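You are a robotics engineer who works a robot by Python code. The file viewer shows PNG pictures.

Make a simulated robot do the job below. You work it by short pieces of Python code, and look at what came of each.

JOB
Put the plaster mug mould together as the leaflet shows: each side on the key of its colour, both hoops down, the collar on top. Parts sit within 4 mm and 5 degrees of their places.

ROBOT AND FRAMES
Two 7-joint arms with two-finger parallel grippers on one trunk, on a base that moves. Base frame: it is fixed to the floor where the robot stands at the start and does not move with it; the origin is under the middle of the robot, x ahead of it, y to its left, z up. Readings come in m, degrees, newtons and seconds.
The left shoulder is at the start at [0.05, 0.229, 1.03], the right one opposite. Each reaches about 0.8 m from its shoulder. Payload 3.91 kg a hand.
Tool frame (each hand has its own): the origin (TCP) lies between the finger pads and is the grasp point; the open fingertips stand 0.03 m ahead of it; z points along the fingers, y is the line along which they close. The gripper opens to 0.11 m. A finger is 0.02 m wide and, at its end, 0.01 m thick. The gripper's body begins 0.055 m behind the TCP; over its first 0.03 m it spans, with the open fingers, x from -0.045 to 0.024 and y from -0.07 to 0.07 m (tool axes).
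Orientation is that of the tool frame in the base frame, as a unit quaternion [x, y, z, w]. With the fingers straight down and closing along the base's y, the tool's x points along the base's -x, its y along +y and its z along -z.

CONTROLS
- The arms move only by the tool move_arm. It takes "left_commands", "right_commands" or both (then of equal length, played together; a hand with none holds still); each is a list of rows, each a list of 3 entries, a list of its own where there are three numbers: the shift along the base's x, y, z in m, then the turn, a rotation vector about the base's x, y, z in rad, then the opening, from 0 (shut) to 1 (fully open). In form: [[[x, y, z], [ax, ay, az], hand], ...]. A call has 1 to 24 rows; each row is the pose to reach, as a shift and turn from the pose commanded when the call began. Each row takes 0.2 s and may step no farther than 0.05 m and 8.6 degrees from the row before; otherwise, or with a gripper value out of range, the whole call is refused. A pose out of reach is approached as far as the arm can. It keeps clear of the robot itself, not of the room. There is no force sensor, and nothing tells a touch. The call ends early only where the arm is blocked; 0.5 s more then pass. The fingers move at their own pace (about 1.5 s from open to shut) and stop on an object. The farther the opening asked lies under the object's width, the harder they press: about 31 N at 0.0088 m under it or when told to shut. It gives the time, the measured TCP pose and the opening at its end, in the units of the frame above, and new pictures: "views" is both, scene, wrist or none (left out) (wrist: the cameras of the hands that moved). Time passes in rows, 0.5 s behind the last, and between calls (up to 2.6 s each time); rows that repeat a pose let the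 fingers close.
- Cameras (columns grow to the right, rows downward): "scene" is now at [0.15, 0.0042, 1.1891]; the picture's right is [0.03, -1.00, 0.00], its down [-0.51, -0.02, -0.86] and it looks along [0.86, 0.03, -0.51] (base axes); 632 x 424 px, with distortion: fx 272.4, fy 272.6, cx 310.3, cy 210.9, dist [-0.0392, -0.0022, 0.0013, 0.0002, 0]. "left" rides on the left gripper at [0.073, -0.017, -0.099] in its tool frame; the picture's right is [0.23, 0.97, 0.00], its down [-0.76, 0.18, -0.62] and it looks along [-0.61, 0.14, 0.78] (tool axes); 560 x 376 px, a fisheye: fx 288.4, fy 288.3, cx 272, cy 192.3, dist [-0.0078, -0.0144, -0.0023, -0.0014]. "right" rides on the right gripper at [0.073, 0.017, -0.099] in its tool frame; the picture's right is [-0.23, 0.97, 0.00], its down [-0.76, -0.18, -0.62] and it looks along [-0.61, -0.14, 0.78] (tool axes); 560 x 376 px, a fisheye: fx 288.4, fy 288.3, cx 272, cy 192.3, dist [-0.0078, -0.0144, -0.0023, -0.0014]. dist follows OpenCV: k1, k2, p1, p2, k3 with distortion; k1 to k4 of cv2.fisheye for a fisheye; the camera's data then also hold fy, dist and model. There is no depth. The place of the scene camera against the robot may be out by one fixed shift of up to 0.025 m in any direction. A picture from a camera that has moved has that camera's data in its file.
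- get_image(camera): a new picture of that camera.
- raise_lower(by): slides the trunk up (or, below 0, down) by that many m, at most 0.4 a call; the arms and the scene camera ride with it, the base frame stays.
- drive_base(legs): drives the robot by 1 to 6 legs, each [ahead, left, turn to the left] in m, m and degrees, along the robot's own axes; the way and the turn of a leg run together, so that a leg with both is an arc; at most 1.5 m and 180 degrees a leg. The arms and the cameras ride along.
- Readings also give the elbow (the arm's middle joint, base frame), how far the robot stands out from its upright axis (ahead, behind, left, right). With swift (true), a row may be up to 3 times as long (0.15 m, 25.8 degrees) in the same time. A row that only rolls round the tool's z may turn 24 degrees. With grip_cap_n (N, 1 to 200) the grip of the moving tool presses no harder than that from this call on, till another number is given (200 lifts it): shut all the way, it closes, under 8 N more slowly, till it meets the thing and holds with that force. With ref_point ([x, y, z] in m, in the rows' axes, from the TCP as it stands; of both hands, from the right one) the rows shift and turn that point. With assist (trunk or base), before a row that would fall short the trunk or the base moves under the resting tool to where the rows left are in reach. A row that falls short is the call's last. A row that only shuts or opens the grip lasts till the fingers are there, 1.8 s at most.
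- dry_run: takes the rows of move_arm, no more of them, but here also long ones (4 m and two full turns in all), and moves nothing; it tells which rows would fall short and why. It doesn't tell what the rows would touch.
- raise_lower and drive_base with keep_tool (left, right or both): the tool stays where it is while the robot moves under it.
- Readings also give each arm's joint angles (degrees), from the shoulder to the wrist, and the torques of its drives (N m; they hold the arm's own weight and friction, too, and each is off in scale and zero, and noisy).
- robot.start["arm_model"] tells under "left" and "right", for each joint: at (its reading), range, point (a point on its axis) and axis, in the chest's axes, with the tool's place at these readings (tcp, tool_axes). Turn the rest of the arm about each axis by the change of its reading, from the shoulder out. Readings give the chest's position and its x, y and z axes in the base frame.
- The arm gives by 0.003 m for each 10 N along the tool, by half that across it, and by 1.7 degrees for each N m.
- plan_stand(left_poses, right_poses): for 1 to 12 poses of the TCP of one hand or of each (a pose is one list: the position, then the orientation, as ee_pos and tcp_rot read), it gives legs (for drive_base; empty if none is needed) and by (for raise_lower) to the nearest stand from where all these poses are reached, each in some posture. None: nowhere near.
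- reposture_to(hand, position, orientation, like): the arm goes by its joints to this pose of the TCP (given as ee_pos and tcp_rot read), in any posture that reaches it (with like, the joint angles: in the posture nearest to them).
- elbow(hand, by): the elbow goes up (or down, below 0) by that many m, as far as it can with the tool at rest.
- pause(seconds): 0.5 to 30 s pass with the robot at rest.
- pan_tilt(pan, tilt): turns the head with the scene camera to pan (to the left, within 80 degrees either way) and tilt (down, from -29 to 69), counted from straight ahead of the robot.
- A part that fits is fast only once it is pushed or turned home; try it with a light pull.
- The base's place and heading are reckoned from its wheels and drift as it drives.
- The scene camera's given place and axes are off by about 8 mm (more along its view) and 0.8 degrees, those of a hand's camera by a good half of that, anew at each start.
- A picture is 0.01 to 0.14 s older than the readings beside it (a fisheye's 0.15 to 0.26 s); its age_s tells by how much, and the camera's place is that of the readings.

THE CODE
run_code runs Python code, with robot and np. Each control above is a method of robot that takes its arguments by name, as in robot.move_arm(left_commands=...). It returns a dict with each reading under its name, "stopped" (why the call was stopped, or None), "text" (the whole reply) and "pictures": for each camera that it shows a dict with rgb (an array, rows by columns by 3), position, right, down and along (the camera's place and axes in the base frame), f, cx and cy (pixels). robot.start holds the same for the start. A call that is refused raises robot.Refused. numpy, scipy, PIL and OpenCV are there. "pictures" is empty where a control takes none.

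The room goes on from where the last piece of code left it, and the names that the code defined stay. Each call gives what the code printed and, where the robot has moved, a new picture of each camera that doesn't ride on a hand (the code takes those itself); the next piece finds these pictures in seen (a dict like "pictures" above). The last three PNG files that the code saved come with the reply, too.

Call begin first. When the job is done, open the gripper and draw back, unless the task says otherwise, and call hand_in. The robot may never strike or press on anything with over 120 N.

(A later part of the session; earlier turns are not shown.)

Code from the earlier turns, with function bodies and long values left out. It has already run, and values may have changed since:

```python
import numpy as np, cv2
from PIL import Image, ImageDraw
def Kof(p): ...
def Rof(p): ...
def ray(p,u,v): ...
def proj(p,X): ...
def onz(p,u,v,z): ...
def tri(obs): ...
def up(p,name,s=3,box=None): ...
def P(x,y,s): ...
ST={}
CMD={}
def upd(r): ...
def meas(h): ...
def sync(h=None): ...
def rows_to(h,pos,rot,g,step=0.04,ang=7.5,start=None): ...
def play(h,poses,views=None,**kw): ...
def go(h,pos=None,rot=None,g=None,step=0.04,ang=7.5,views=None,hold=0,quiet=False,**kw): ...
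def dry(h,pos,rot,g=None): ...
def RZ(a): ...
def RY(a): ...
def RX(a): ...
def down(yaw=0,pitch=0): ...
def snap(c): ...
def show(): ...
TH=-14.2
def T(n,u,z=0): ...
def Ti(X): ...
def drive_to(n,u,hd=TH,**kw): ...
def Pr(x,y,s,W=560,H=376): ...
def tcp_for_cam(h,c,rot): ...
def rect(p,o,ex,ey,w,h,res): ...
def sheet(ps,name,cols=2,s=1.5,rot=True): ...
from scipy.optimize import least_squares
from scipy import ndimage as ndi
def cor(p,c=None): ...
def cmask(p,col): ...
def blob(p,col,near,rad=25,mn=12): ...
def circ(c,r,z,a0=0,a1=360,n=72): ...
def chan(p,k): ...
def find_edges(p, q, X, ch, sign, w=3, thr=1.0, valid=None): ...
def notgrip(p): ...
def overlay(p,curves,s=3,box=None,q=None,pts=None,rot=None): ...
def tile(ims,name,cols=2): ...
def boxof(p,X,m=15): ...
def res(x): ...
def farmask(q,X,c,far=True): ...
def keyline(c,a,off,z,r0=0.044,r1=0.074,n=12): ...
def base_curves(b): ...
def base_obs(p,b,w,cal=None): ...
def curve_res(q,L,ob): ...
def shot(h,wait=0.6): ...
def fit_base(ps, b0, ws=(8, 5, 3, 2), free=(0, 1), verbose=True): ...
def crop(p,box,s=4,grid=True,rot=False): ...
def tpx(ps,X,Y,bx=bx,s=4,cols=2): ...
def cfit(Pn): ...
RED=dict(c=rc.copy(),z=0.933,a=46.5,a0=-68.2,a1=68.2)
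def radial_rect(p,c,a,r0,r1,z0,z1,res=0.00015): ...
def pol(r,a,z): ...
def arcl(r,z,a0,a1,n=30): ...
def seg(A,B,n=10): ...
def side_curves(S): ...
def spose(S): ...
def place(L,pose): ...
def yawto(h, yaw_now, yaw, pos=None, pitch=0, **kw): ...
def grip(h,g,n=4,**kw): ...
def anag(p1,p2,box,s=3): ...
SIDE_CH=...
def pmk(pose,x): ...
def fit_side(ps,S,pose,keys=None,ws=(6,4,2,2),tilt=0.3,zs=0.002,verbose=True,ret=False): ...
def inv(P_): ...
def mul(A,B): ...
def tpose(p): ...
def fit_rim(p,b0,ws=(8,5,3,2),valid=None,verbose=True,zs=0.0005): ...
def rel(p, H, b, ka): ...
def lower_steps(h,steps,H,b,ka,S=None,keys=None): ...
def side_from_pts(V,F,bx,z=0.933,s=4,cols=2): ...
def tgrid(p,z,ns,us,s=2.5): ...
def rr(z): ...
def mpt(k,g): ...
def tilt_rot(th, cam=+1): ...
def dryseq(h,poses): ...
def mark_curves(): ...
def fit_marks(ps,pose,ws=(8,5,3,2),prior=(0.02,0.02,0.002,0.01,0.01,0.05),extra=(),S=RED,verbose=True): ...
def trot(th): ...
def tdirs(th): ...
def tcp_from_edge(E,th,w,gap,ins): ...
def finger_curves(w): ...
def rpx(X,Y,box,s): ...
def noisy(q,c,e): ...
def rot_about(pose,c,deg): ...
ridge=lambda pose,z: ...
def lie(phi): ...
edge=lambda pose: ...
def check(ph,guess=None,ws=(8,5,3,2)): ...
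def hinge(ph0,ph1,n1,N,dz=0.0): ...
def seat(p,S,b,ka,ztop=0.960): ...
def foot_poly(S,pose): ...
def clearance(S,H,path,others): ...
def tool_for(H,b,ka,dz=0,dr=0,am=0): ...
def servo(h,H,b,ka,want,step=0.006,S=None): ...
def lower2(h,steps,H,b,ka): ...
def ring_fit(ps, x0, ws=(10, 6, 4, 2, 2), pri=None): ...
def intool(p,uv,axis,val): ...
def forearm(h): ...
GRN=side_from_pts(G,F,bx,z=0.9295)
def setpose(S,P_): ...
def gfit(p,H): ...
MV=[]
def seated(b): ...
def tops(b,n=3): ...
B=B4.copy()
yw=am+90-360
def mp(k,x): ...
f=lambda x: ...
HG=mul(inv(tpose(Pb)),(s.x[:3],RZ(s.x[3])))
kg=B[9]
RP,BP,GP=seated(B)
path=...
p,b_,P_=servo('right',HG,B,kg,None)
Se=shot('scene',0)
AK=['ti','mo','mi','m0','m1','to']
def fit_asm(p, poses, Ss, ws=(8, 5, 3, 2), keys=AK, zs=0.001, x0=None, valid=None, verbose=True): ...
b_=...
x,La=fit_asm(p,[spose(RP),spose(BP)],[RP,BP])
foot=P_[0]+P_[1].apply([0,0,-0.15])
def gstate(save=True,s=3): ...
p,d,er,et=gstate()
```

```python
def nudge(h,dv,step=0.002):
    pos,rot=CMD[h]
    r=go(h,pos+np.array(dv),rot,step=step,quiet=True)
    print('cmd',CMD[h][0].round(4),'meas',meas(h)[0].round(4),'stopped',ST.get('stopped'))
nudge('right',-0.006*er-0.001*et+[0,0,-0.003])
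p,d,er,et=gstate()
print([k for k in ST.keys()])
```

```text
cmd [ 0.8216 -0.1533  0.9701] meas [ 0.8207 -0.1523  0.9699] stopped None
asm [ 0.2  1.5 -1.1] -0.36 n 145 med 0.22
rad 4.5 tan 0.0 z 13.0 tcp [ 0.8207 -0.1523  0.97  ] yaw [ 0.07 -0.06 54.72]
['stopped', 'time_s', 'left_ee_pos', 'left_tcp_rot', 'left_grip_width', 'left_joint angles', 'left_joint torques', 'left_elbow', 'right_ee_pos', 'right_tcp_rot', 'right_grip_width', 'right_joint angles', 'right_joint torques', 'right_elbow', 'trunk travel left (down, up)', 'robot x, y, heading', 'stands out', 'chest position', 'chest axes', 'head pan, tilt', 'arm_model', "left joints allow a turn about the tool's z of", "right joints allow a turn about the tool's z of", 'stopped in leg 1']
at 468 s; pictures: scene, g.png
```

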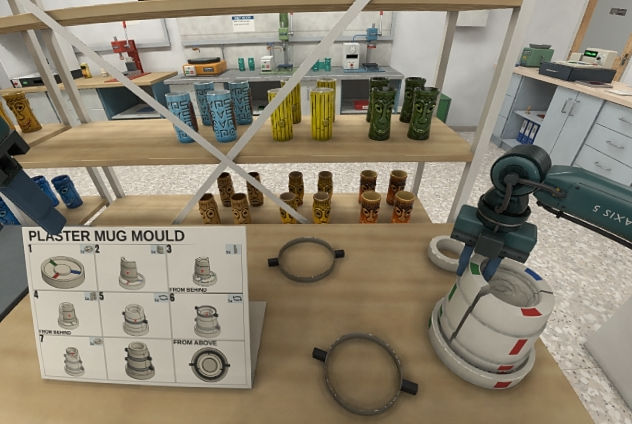

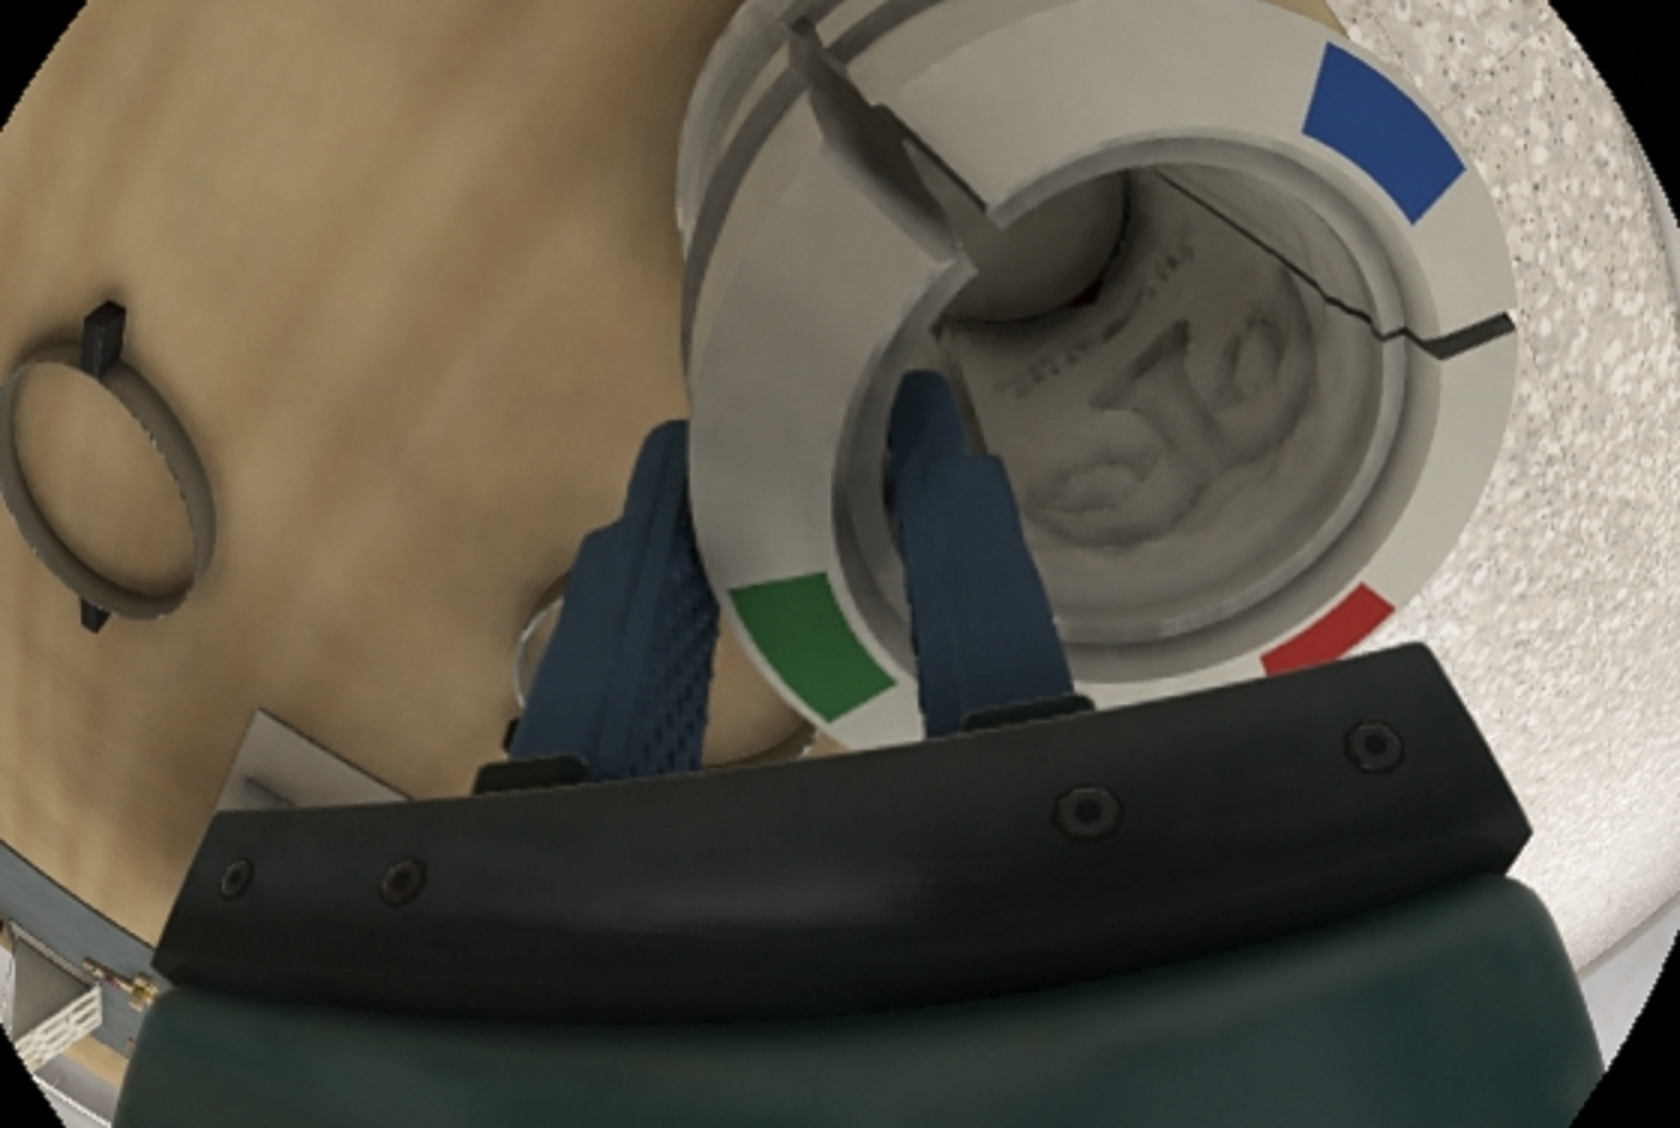

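```python
nudge('right',-0.003*er,step=0.0015)
print(np.round(ST['right_joint torques'],2))
nudge('right',[0,0,-0.003],step=0.0015)
print(np.round(ST['right_joint torques'],2))
p,d,er,et=gstate()
```

```text
cmd [ 0.8192 -0.1552  0.9701] meas [ 0.82   -0.1533  0.9691] stopped None
[11.73  3.51 11.61  0.34 -0.02 -0.05  0.2 ]
cmd [ 0.8192 -0.1552  0.9671] meas [ 0.8182 -0.1541  0.9671] stopped None
[12.09  2.49 11.15  0.   -0.01 -0.13  0.09]
asm [ 0.3  0.2 -1.4] -0.27 n 131 med 0.2
rad 1.4 tan -0.3 z 10.8 tcp [ 0.8182 -0.1539  0.9672] yaw [-0.02 -0.06 54.86]
at 470 s; pictures: scene, g.png
```

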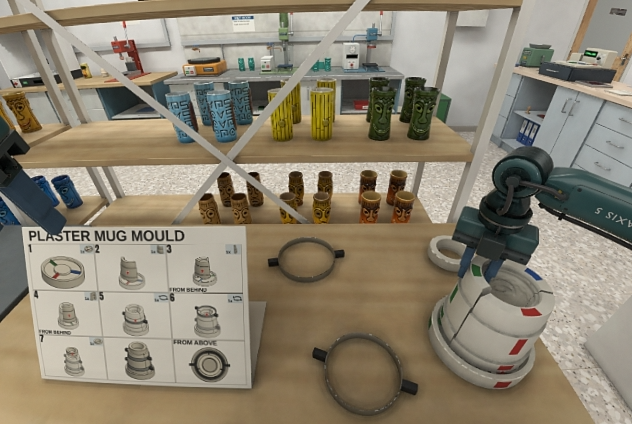

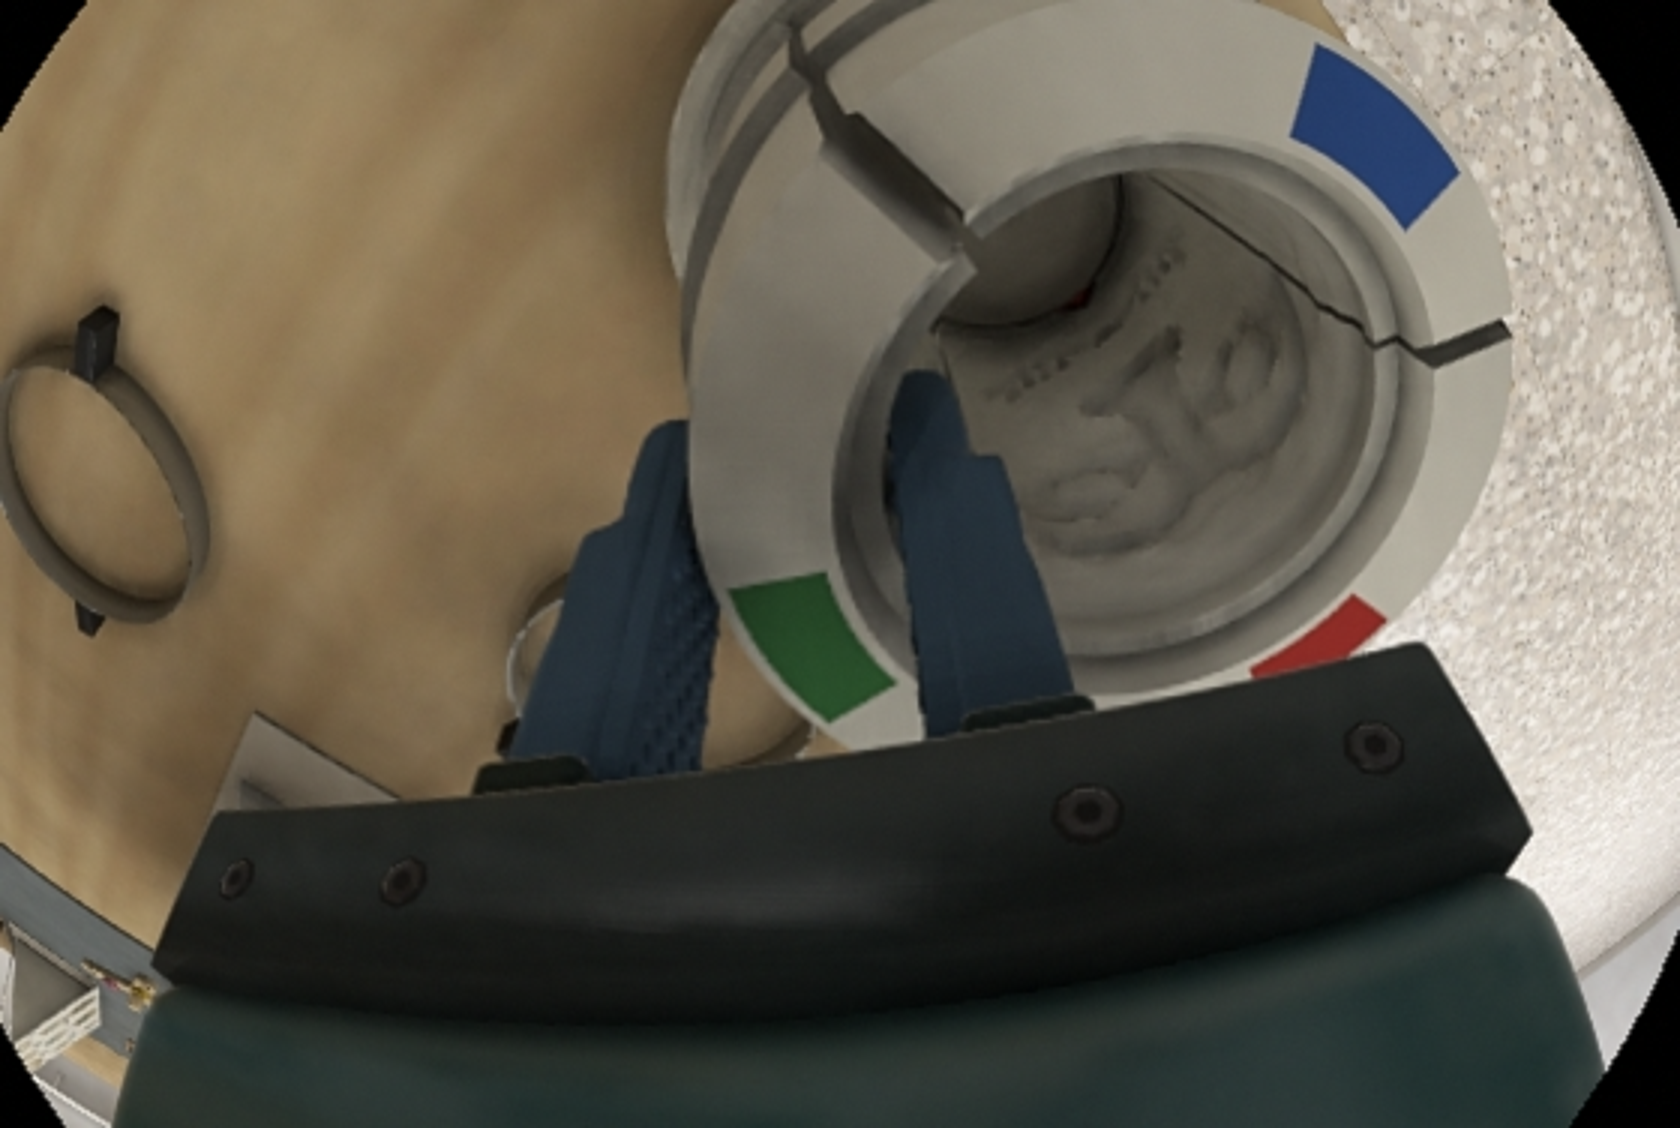

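```python
for dz in (0.003,0.003):
    nudge('right',[0,0,-dz],step=0.0015)
    print(np.round(ST['right_joint torques'],2))
    p,d,er,et=gstate()
```

```text
cmd [ 0.8192 -0.1552  0.9641] meas [ 0.8185 -0.1545  0.9644] stopped None
[11.83  3.24 11.41  0.02 -0.02 -0.08  0.05]
asm [-0.3  0.9 -1.2] -0.4 n 125 med 0.16
rad 0.5 tan 0.3 z 7.0 tcp [ 0.8185 -0.1546  0.9644] yaw [ 0.14  0.01 54.73]
cmd [ 0.8192 -0.1552  0.9611] meas [ 0.8198 -0.1542  0.9599] stopped None
[12.11  2.63 11.5   0.19  0.   -0.09  0.16]
asm [-0.8  1.3 -0.6] -0.3 n 125 med 0.15
rad 1.6 tan 0.4 z 3.9 tcp [ 0.8198 -0.1541  0.96  ] yaw [ 0.15 -0.07 54.79]
at 473 s; pictures: scene, g.png
```

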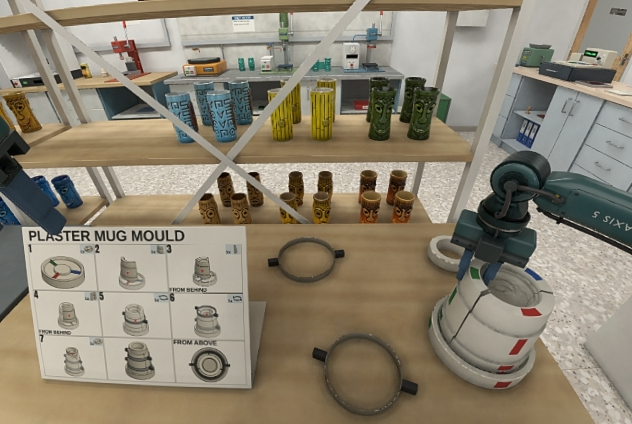

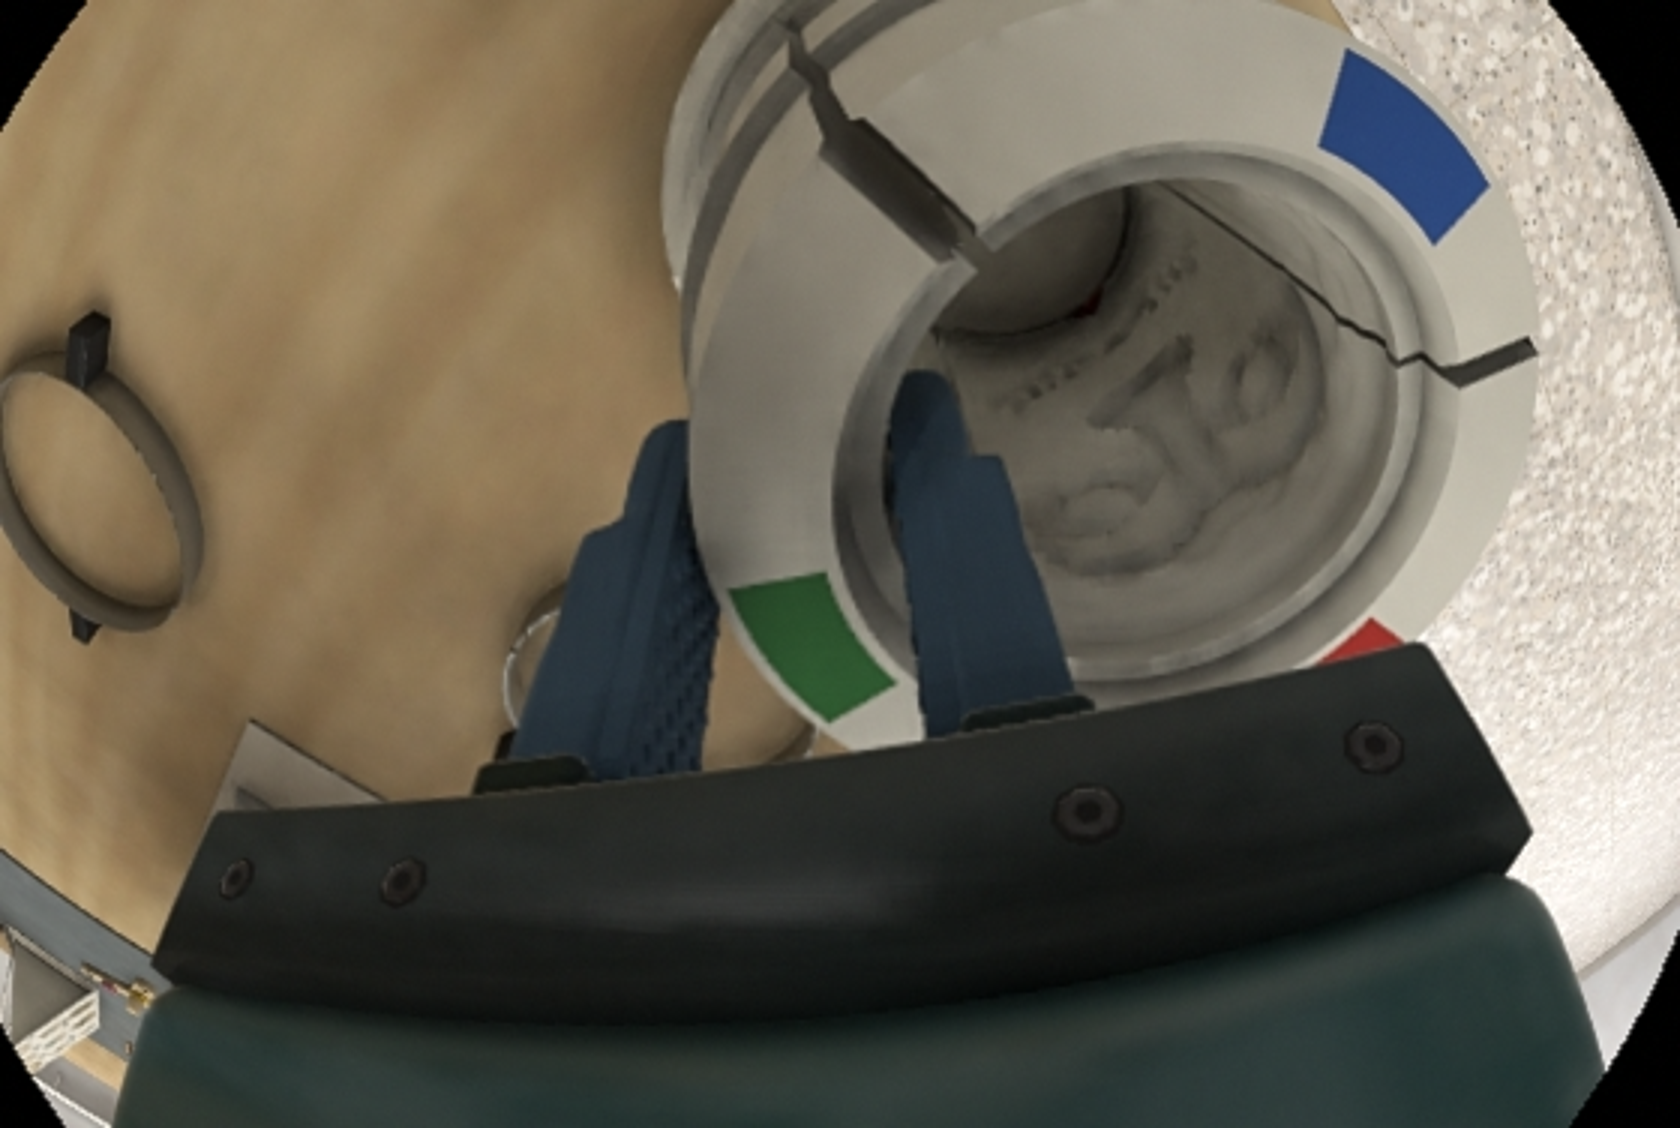

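```python
nudge('right',-0.0006*er+[0,0,-0.002],step=0.0015)
print(np.round(ST['right_joint torques'],2))
p,d,er,et=gstate()
for dz in (0.002,0.0015):
    nudge('right',[0,0,-dz],step=0.0015)
    print(np.round(ST['right_joint torques'],2))
    p,d,er,et=gstate()
    if ST['right_joint torques'][0]<10.3: break
```

```text
cmd [ 0.8188 -0.1556  0.9591] meas [ 0.8169 -0.1544  0.9586] stopped None
[11.78  3.45 11.2   0.21  0.03 -0.13  0.09]
asm [ 0.1  0.5 -1.8] -0.34 n 117 med 0.18
rad 0.5 tan 0.3 z 2.7 tcp [ 0.8169 -0.1543  0.9586] yaw [ 0.04 -0.16 54.82]
cmd [ 0.8188 -0.1556  0.9571] meas [ 0.8174 -0.1544  0.9572] stopped None
[12.41  3.58 11.63  0.37  0.01 -0.02  0.15]
asm [-1.   1.3 -1.3] -0.29 n 116 med 0.14
rad 1.3 tan 0.5 z 0.5 tcp [ 0.8174 -0.1546  0.9574] yaw [ 0.13 -0.09 54.82]
cmd [ 0.8188 -0.1556  0.9556] meas [ 0.819  -0.1548  0.9553] stopped None
[11.9   2.8  11.04  0.24 -0.12 -0.1   0.1 ]
asm [ 0.2  1.9 -0.8] -0.32 n 114 med 0.16
rad 1.3 tan 0.3 z -0.0 tcp [ 0.819  -0.1547  0.9553] yaw [ 0.14 -0.1  54.75]
at 477 s; pictures: scene, g.png
```

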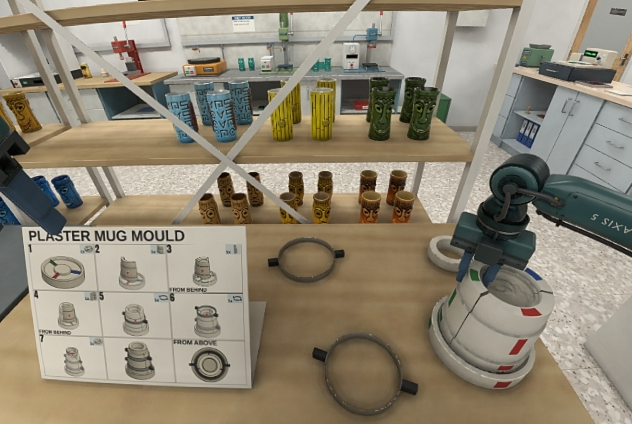

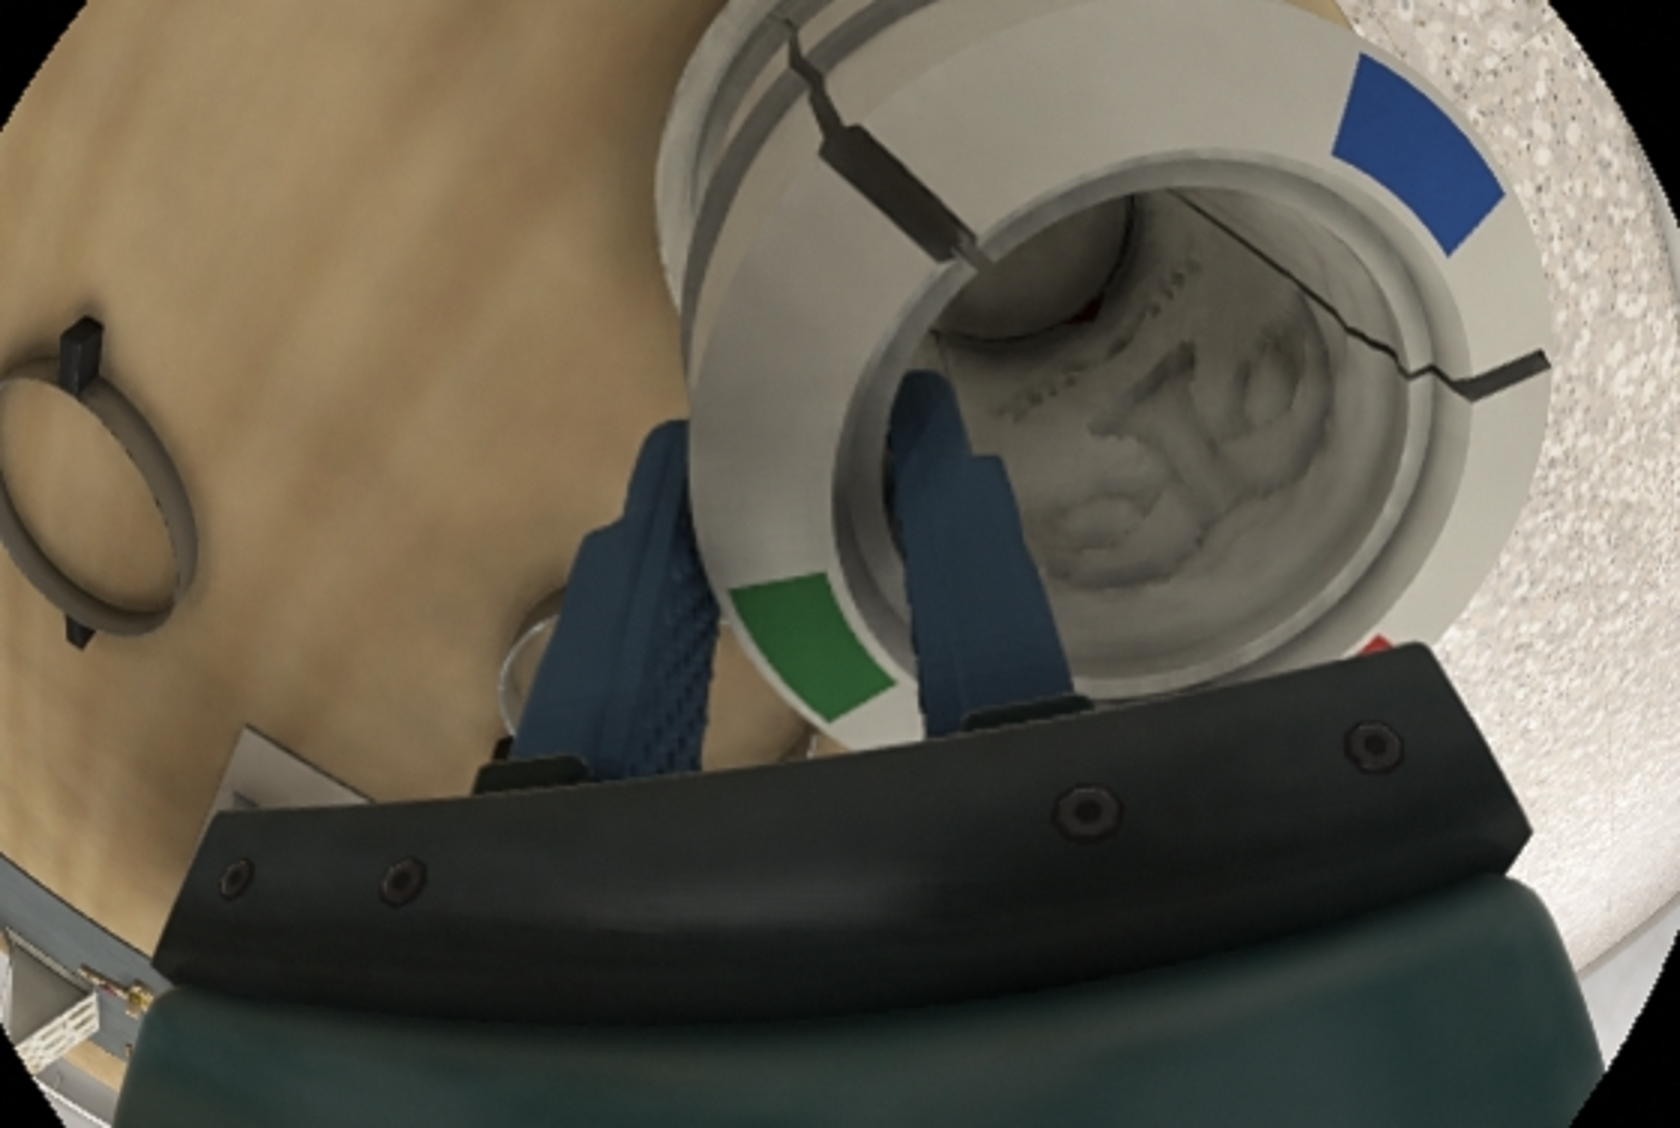

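```python
for dz in (0.0015,0.0015):
    nudge('right',[0,0,-dz],step=0.0015)
    print(np.round(ST['right_joint torques'],2))
    p,d,er,et=gstate()
    if ST['right_joint torques'][0]<10.5: break
```

```text
cmd [ 0.8188 -0.1556  0.9541] meas [ 0.819  -0.1547  0.9553] stopped None
[11.15  2.14 10.63 -0.06 -0.14 -0.24  0.03]
asm [ 0.3  1.9 -0.7] -0.38 n 121 med 0.14
rad 1.2 tan 0.4 z -0.2 tcp [ 0.8189 -0.1546  0.9553] yaw [ 0.1  -0.11 54.73]
cmd [ 0.8188 -0.1556  0.9526] meas [ 0.8176 -0.1539  0.9553] stopped None
[ 8.9   2.74  7.48  0.02  0.06 -0.07  0.03]
asm [-1.   1.3 -0.8] -0.32 n 116 med 0.13
rad 1.0 tan 0.9 z -0.6 tcp [ 0.8176 -0.1539  0.9553] yaw [ 0.06 -0.27 54.72]
at 479 s; pictures: scene, g.png
```

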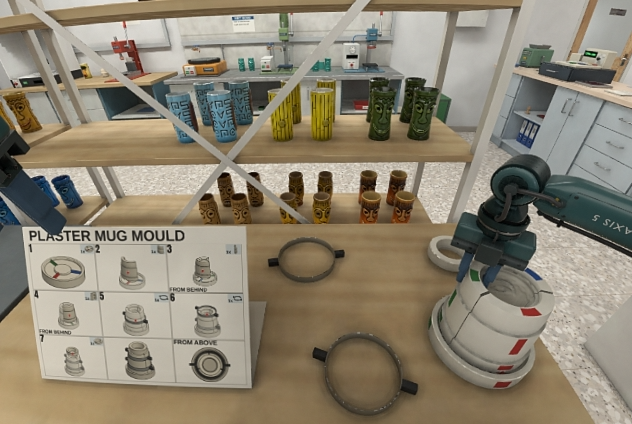

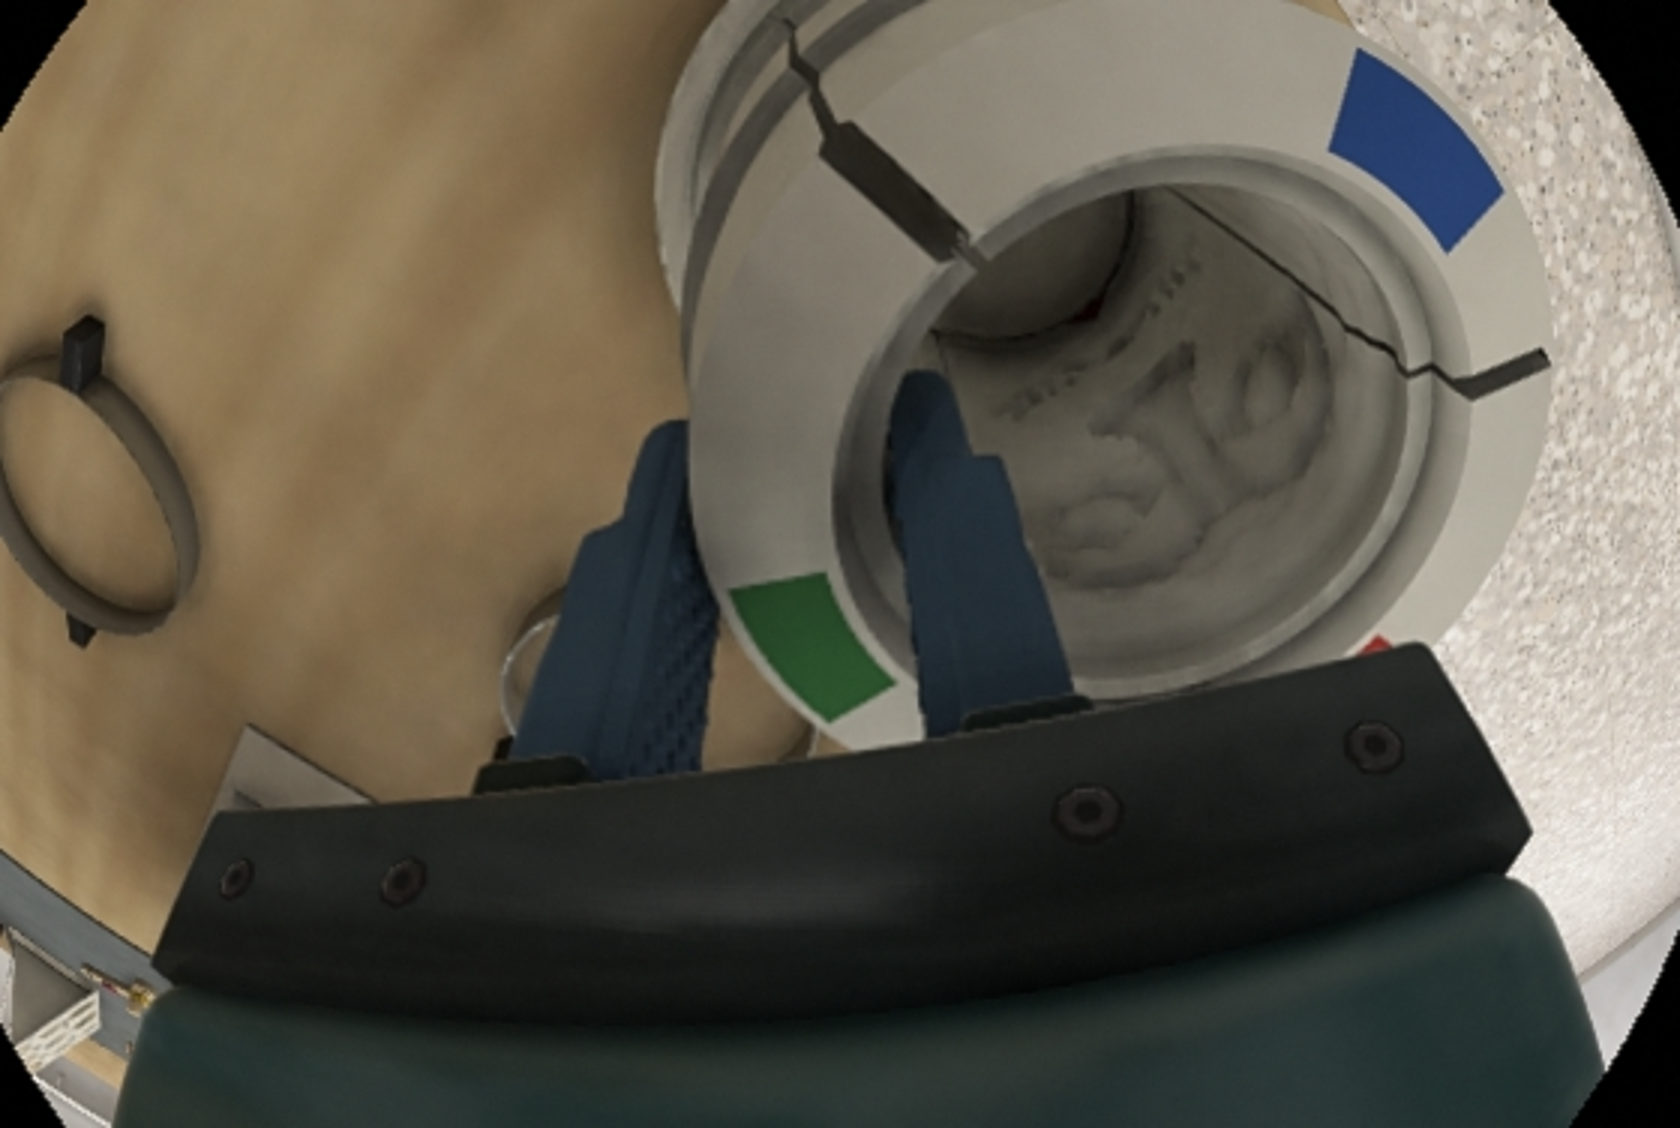

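```python
nudge('right',[0,0,0.002],step=0.002)
print(np.round(ST['right_joint torques'],2))
grip('right',0.034/0.11,4); print(ST['right_grip_width'])
grip('right',0.05/0.11,4); print(ST['right_grip_width'])
p,d,er,et=gstate()
nudge('right',[0,0,0.06],step=0.012)
p2=shot('right'); Image.fromarray(p2['rgb']).resize((1680,1128),Image.BICUBIC).save('g2.png')
```

```text
cmd [ 0.8188 -0.1556  0.9546] meas [ 0.8176 -0.1539  0.9554] stopped None
[10.9   3.22  9.33  0.51  0.    0.15  0.08]
width 0.0342
0.0342
width 0.0503
0.0503
asm [-1.7  0.  -2.5] -0.31 n 117 med 0.12
rad 0.3 tan 0.1 z -1.1 tcp [ 0.8181 -0.1546  0.9557] yaw [-0.18  0.24 54.8 ]
cmd [ 0.8188 -0.1556  1.0146] meas [ 0.8177 -0.1555  1.0146] stopped None
at 484 s; pictures: scene, g.png, g2.png
```

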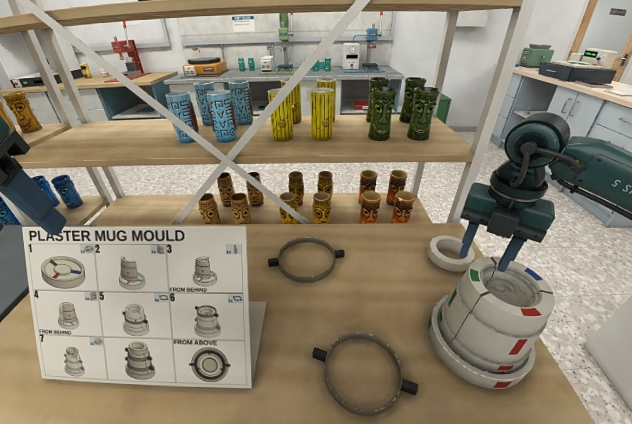

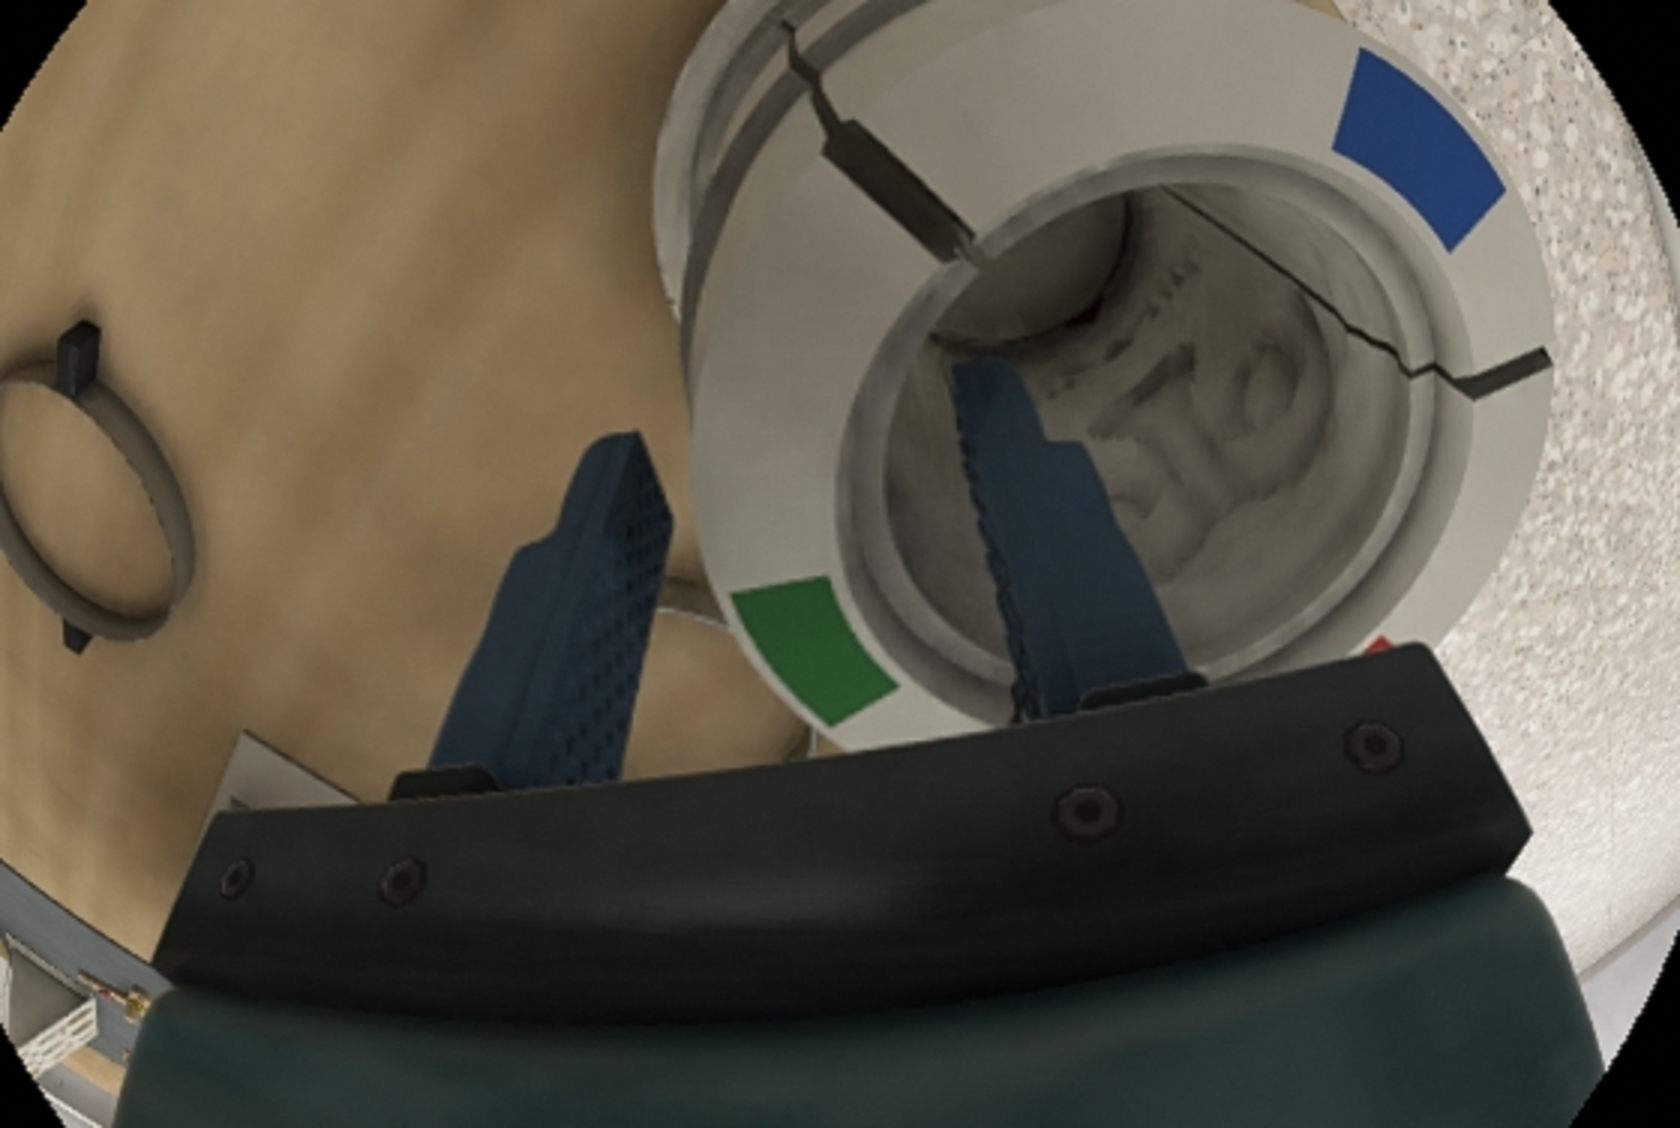

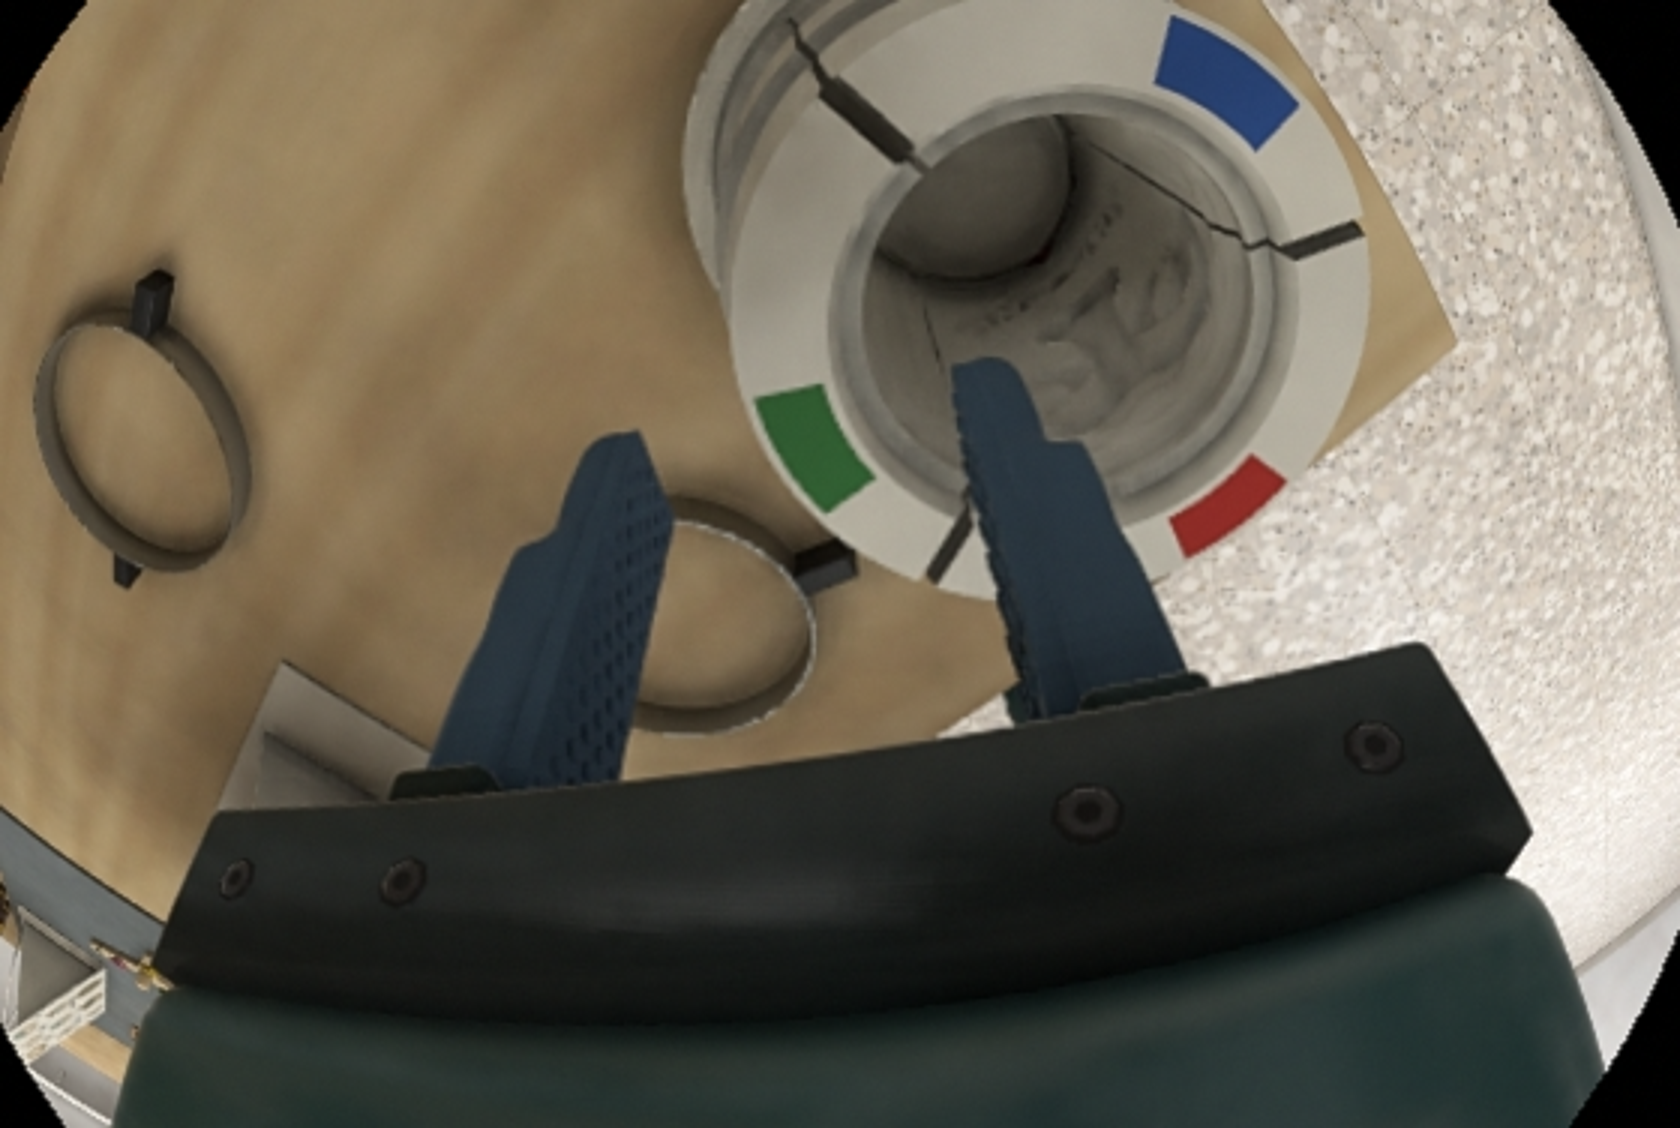

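```python
print(yw, ST['right_joint angles'])
PV=[]
go('right',CMD['right'][0]+[0,0,0.04],CMD['right'][1],quiet=True); PV.append(shot('right'))
yawto('right',yw,-160,T(0.83,0.03,1.06)); yw=-160; PV.append(shot('right'))
yawto('right',yw,-90,T(0.80,0.05,1.06)); yw=-90; PV.append(shot('right'))
yawto('right',yw,TH,T(0.76,0.05,1.06)); yw=TH; PV.append(shot('right'))
print(ST['right_joint angles'])
W=Image.new('RGB',(560*2*3//2,376*2*3//2))
for i,p in enumerate(PV): W.paste(Image.fromarray(p['rgb']).resize((840,564),Image.BICUBIC),((i%2)*840,(i//2)*564))
W.save('v.png')
```

```text
-230.36965552779208 [77.2, 56.8, -69.9, 101.1, -95.5, 100.6, 77.6]
right at [ 0.8122 -0.1742  1.0609] err [0.2011 0.3218 0.9   ] j [81.5, 58.5, -67.8, 99.5, -92.2, 105.5, 4.5]
right at [ 0.7872 -0.1475  1.061 ] err [-0.6216  0.2736  1.    ] j [80.0, 60.4, -66.3, 108.0, -90.4, 105.7, -58.8]
right at [ 0.7478 -0.1376  1.0602] err [-1.2438  0.3613  0.2   ] j [79.5, 65.9, -65.6, 116.9, -87.1, 105.2, -130.8]
[79.5, 65.9, -65.6, 116.9, -87.1, 105.2, -130.6]
at 495 s; pictures: scene, v.png
```

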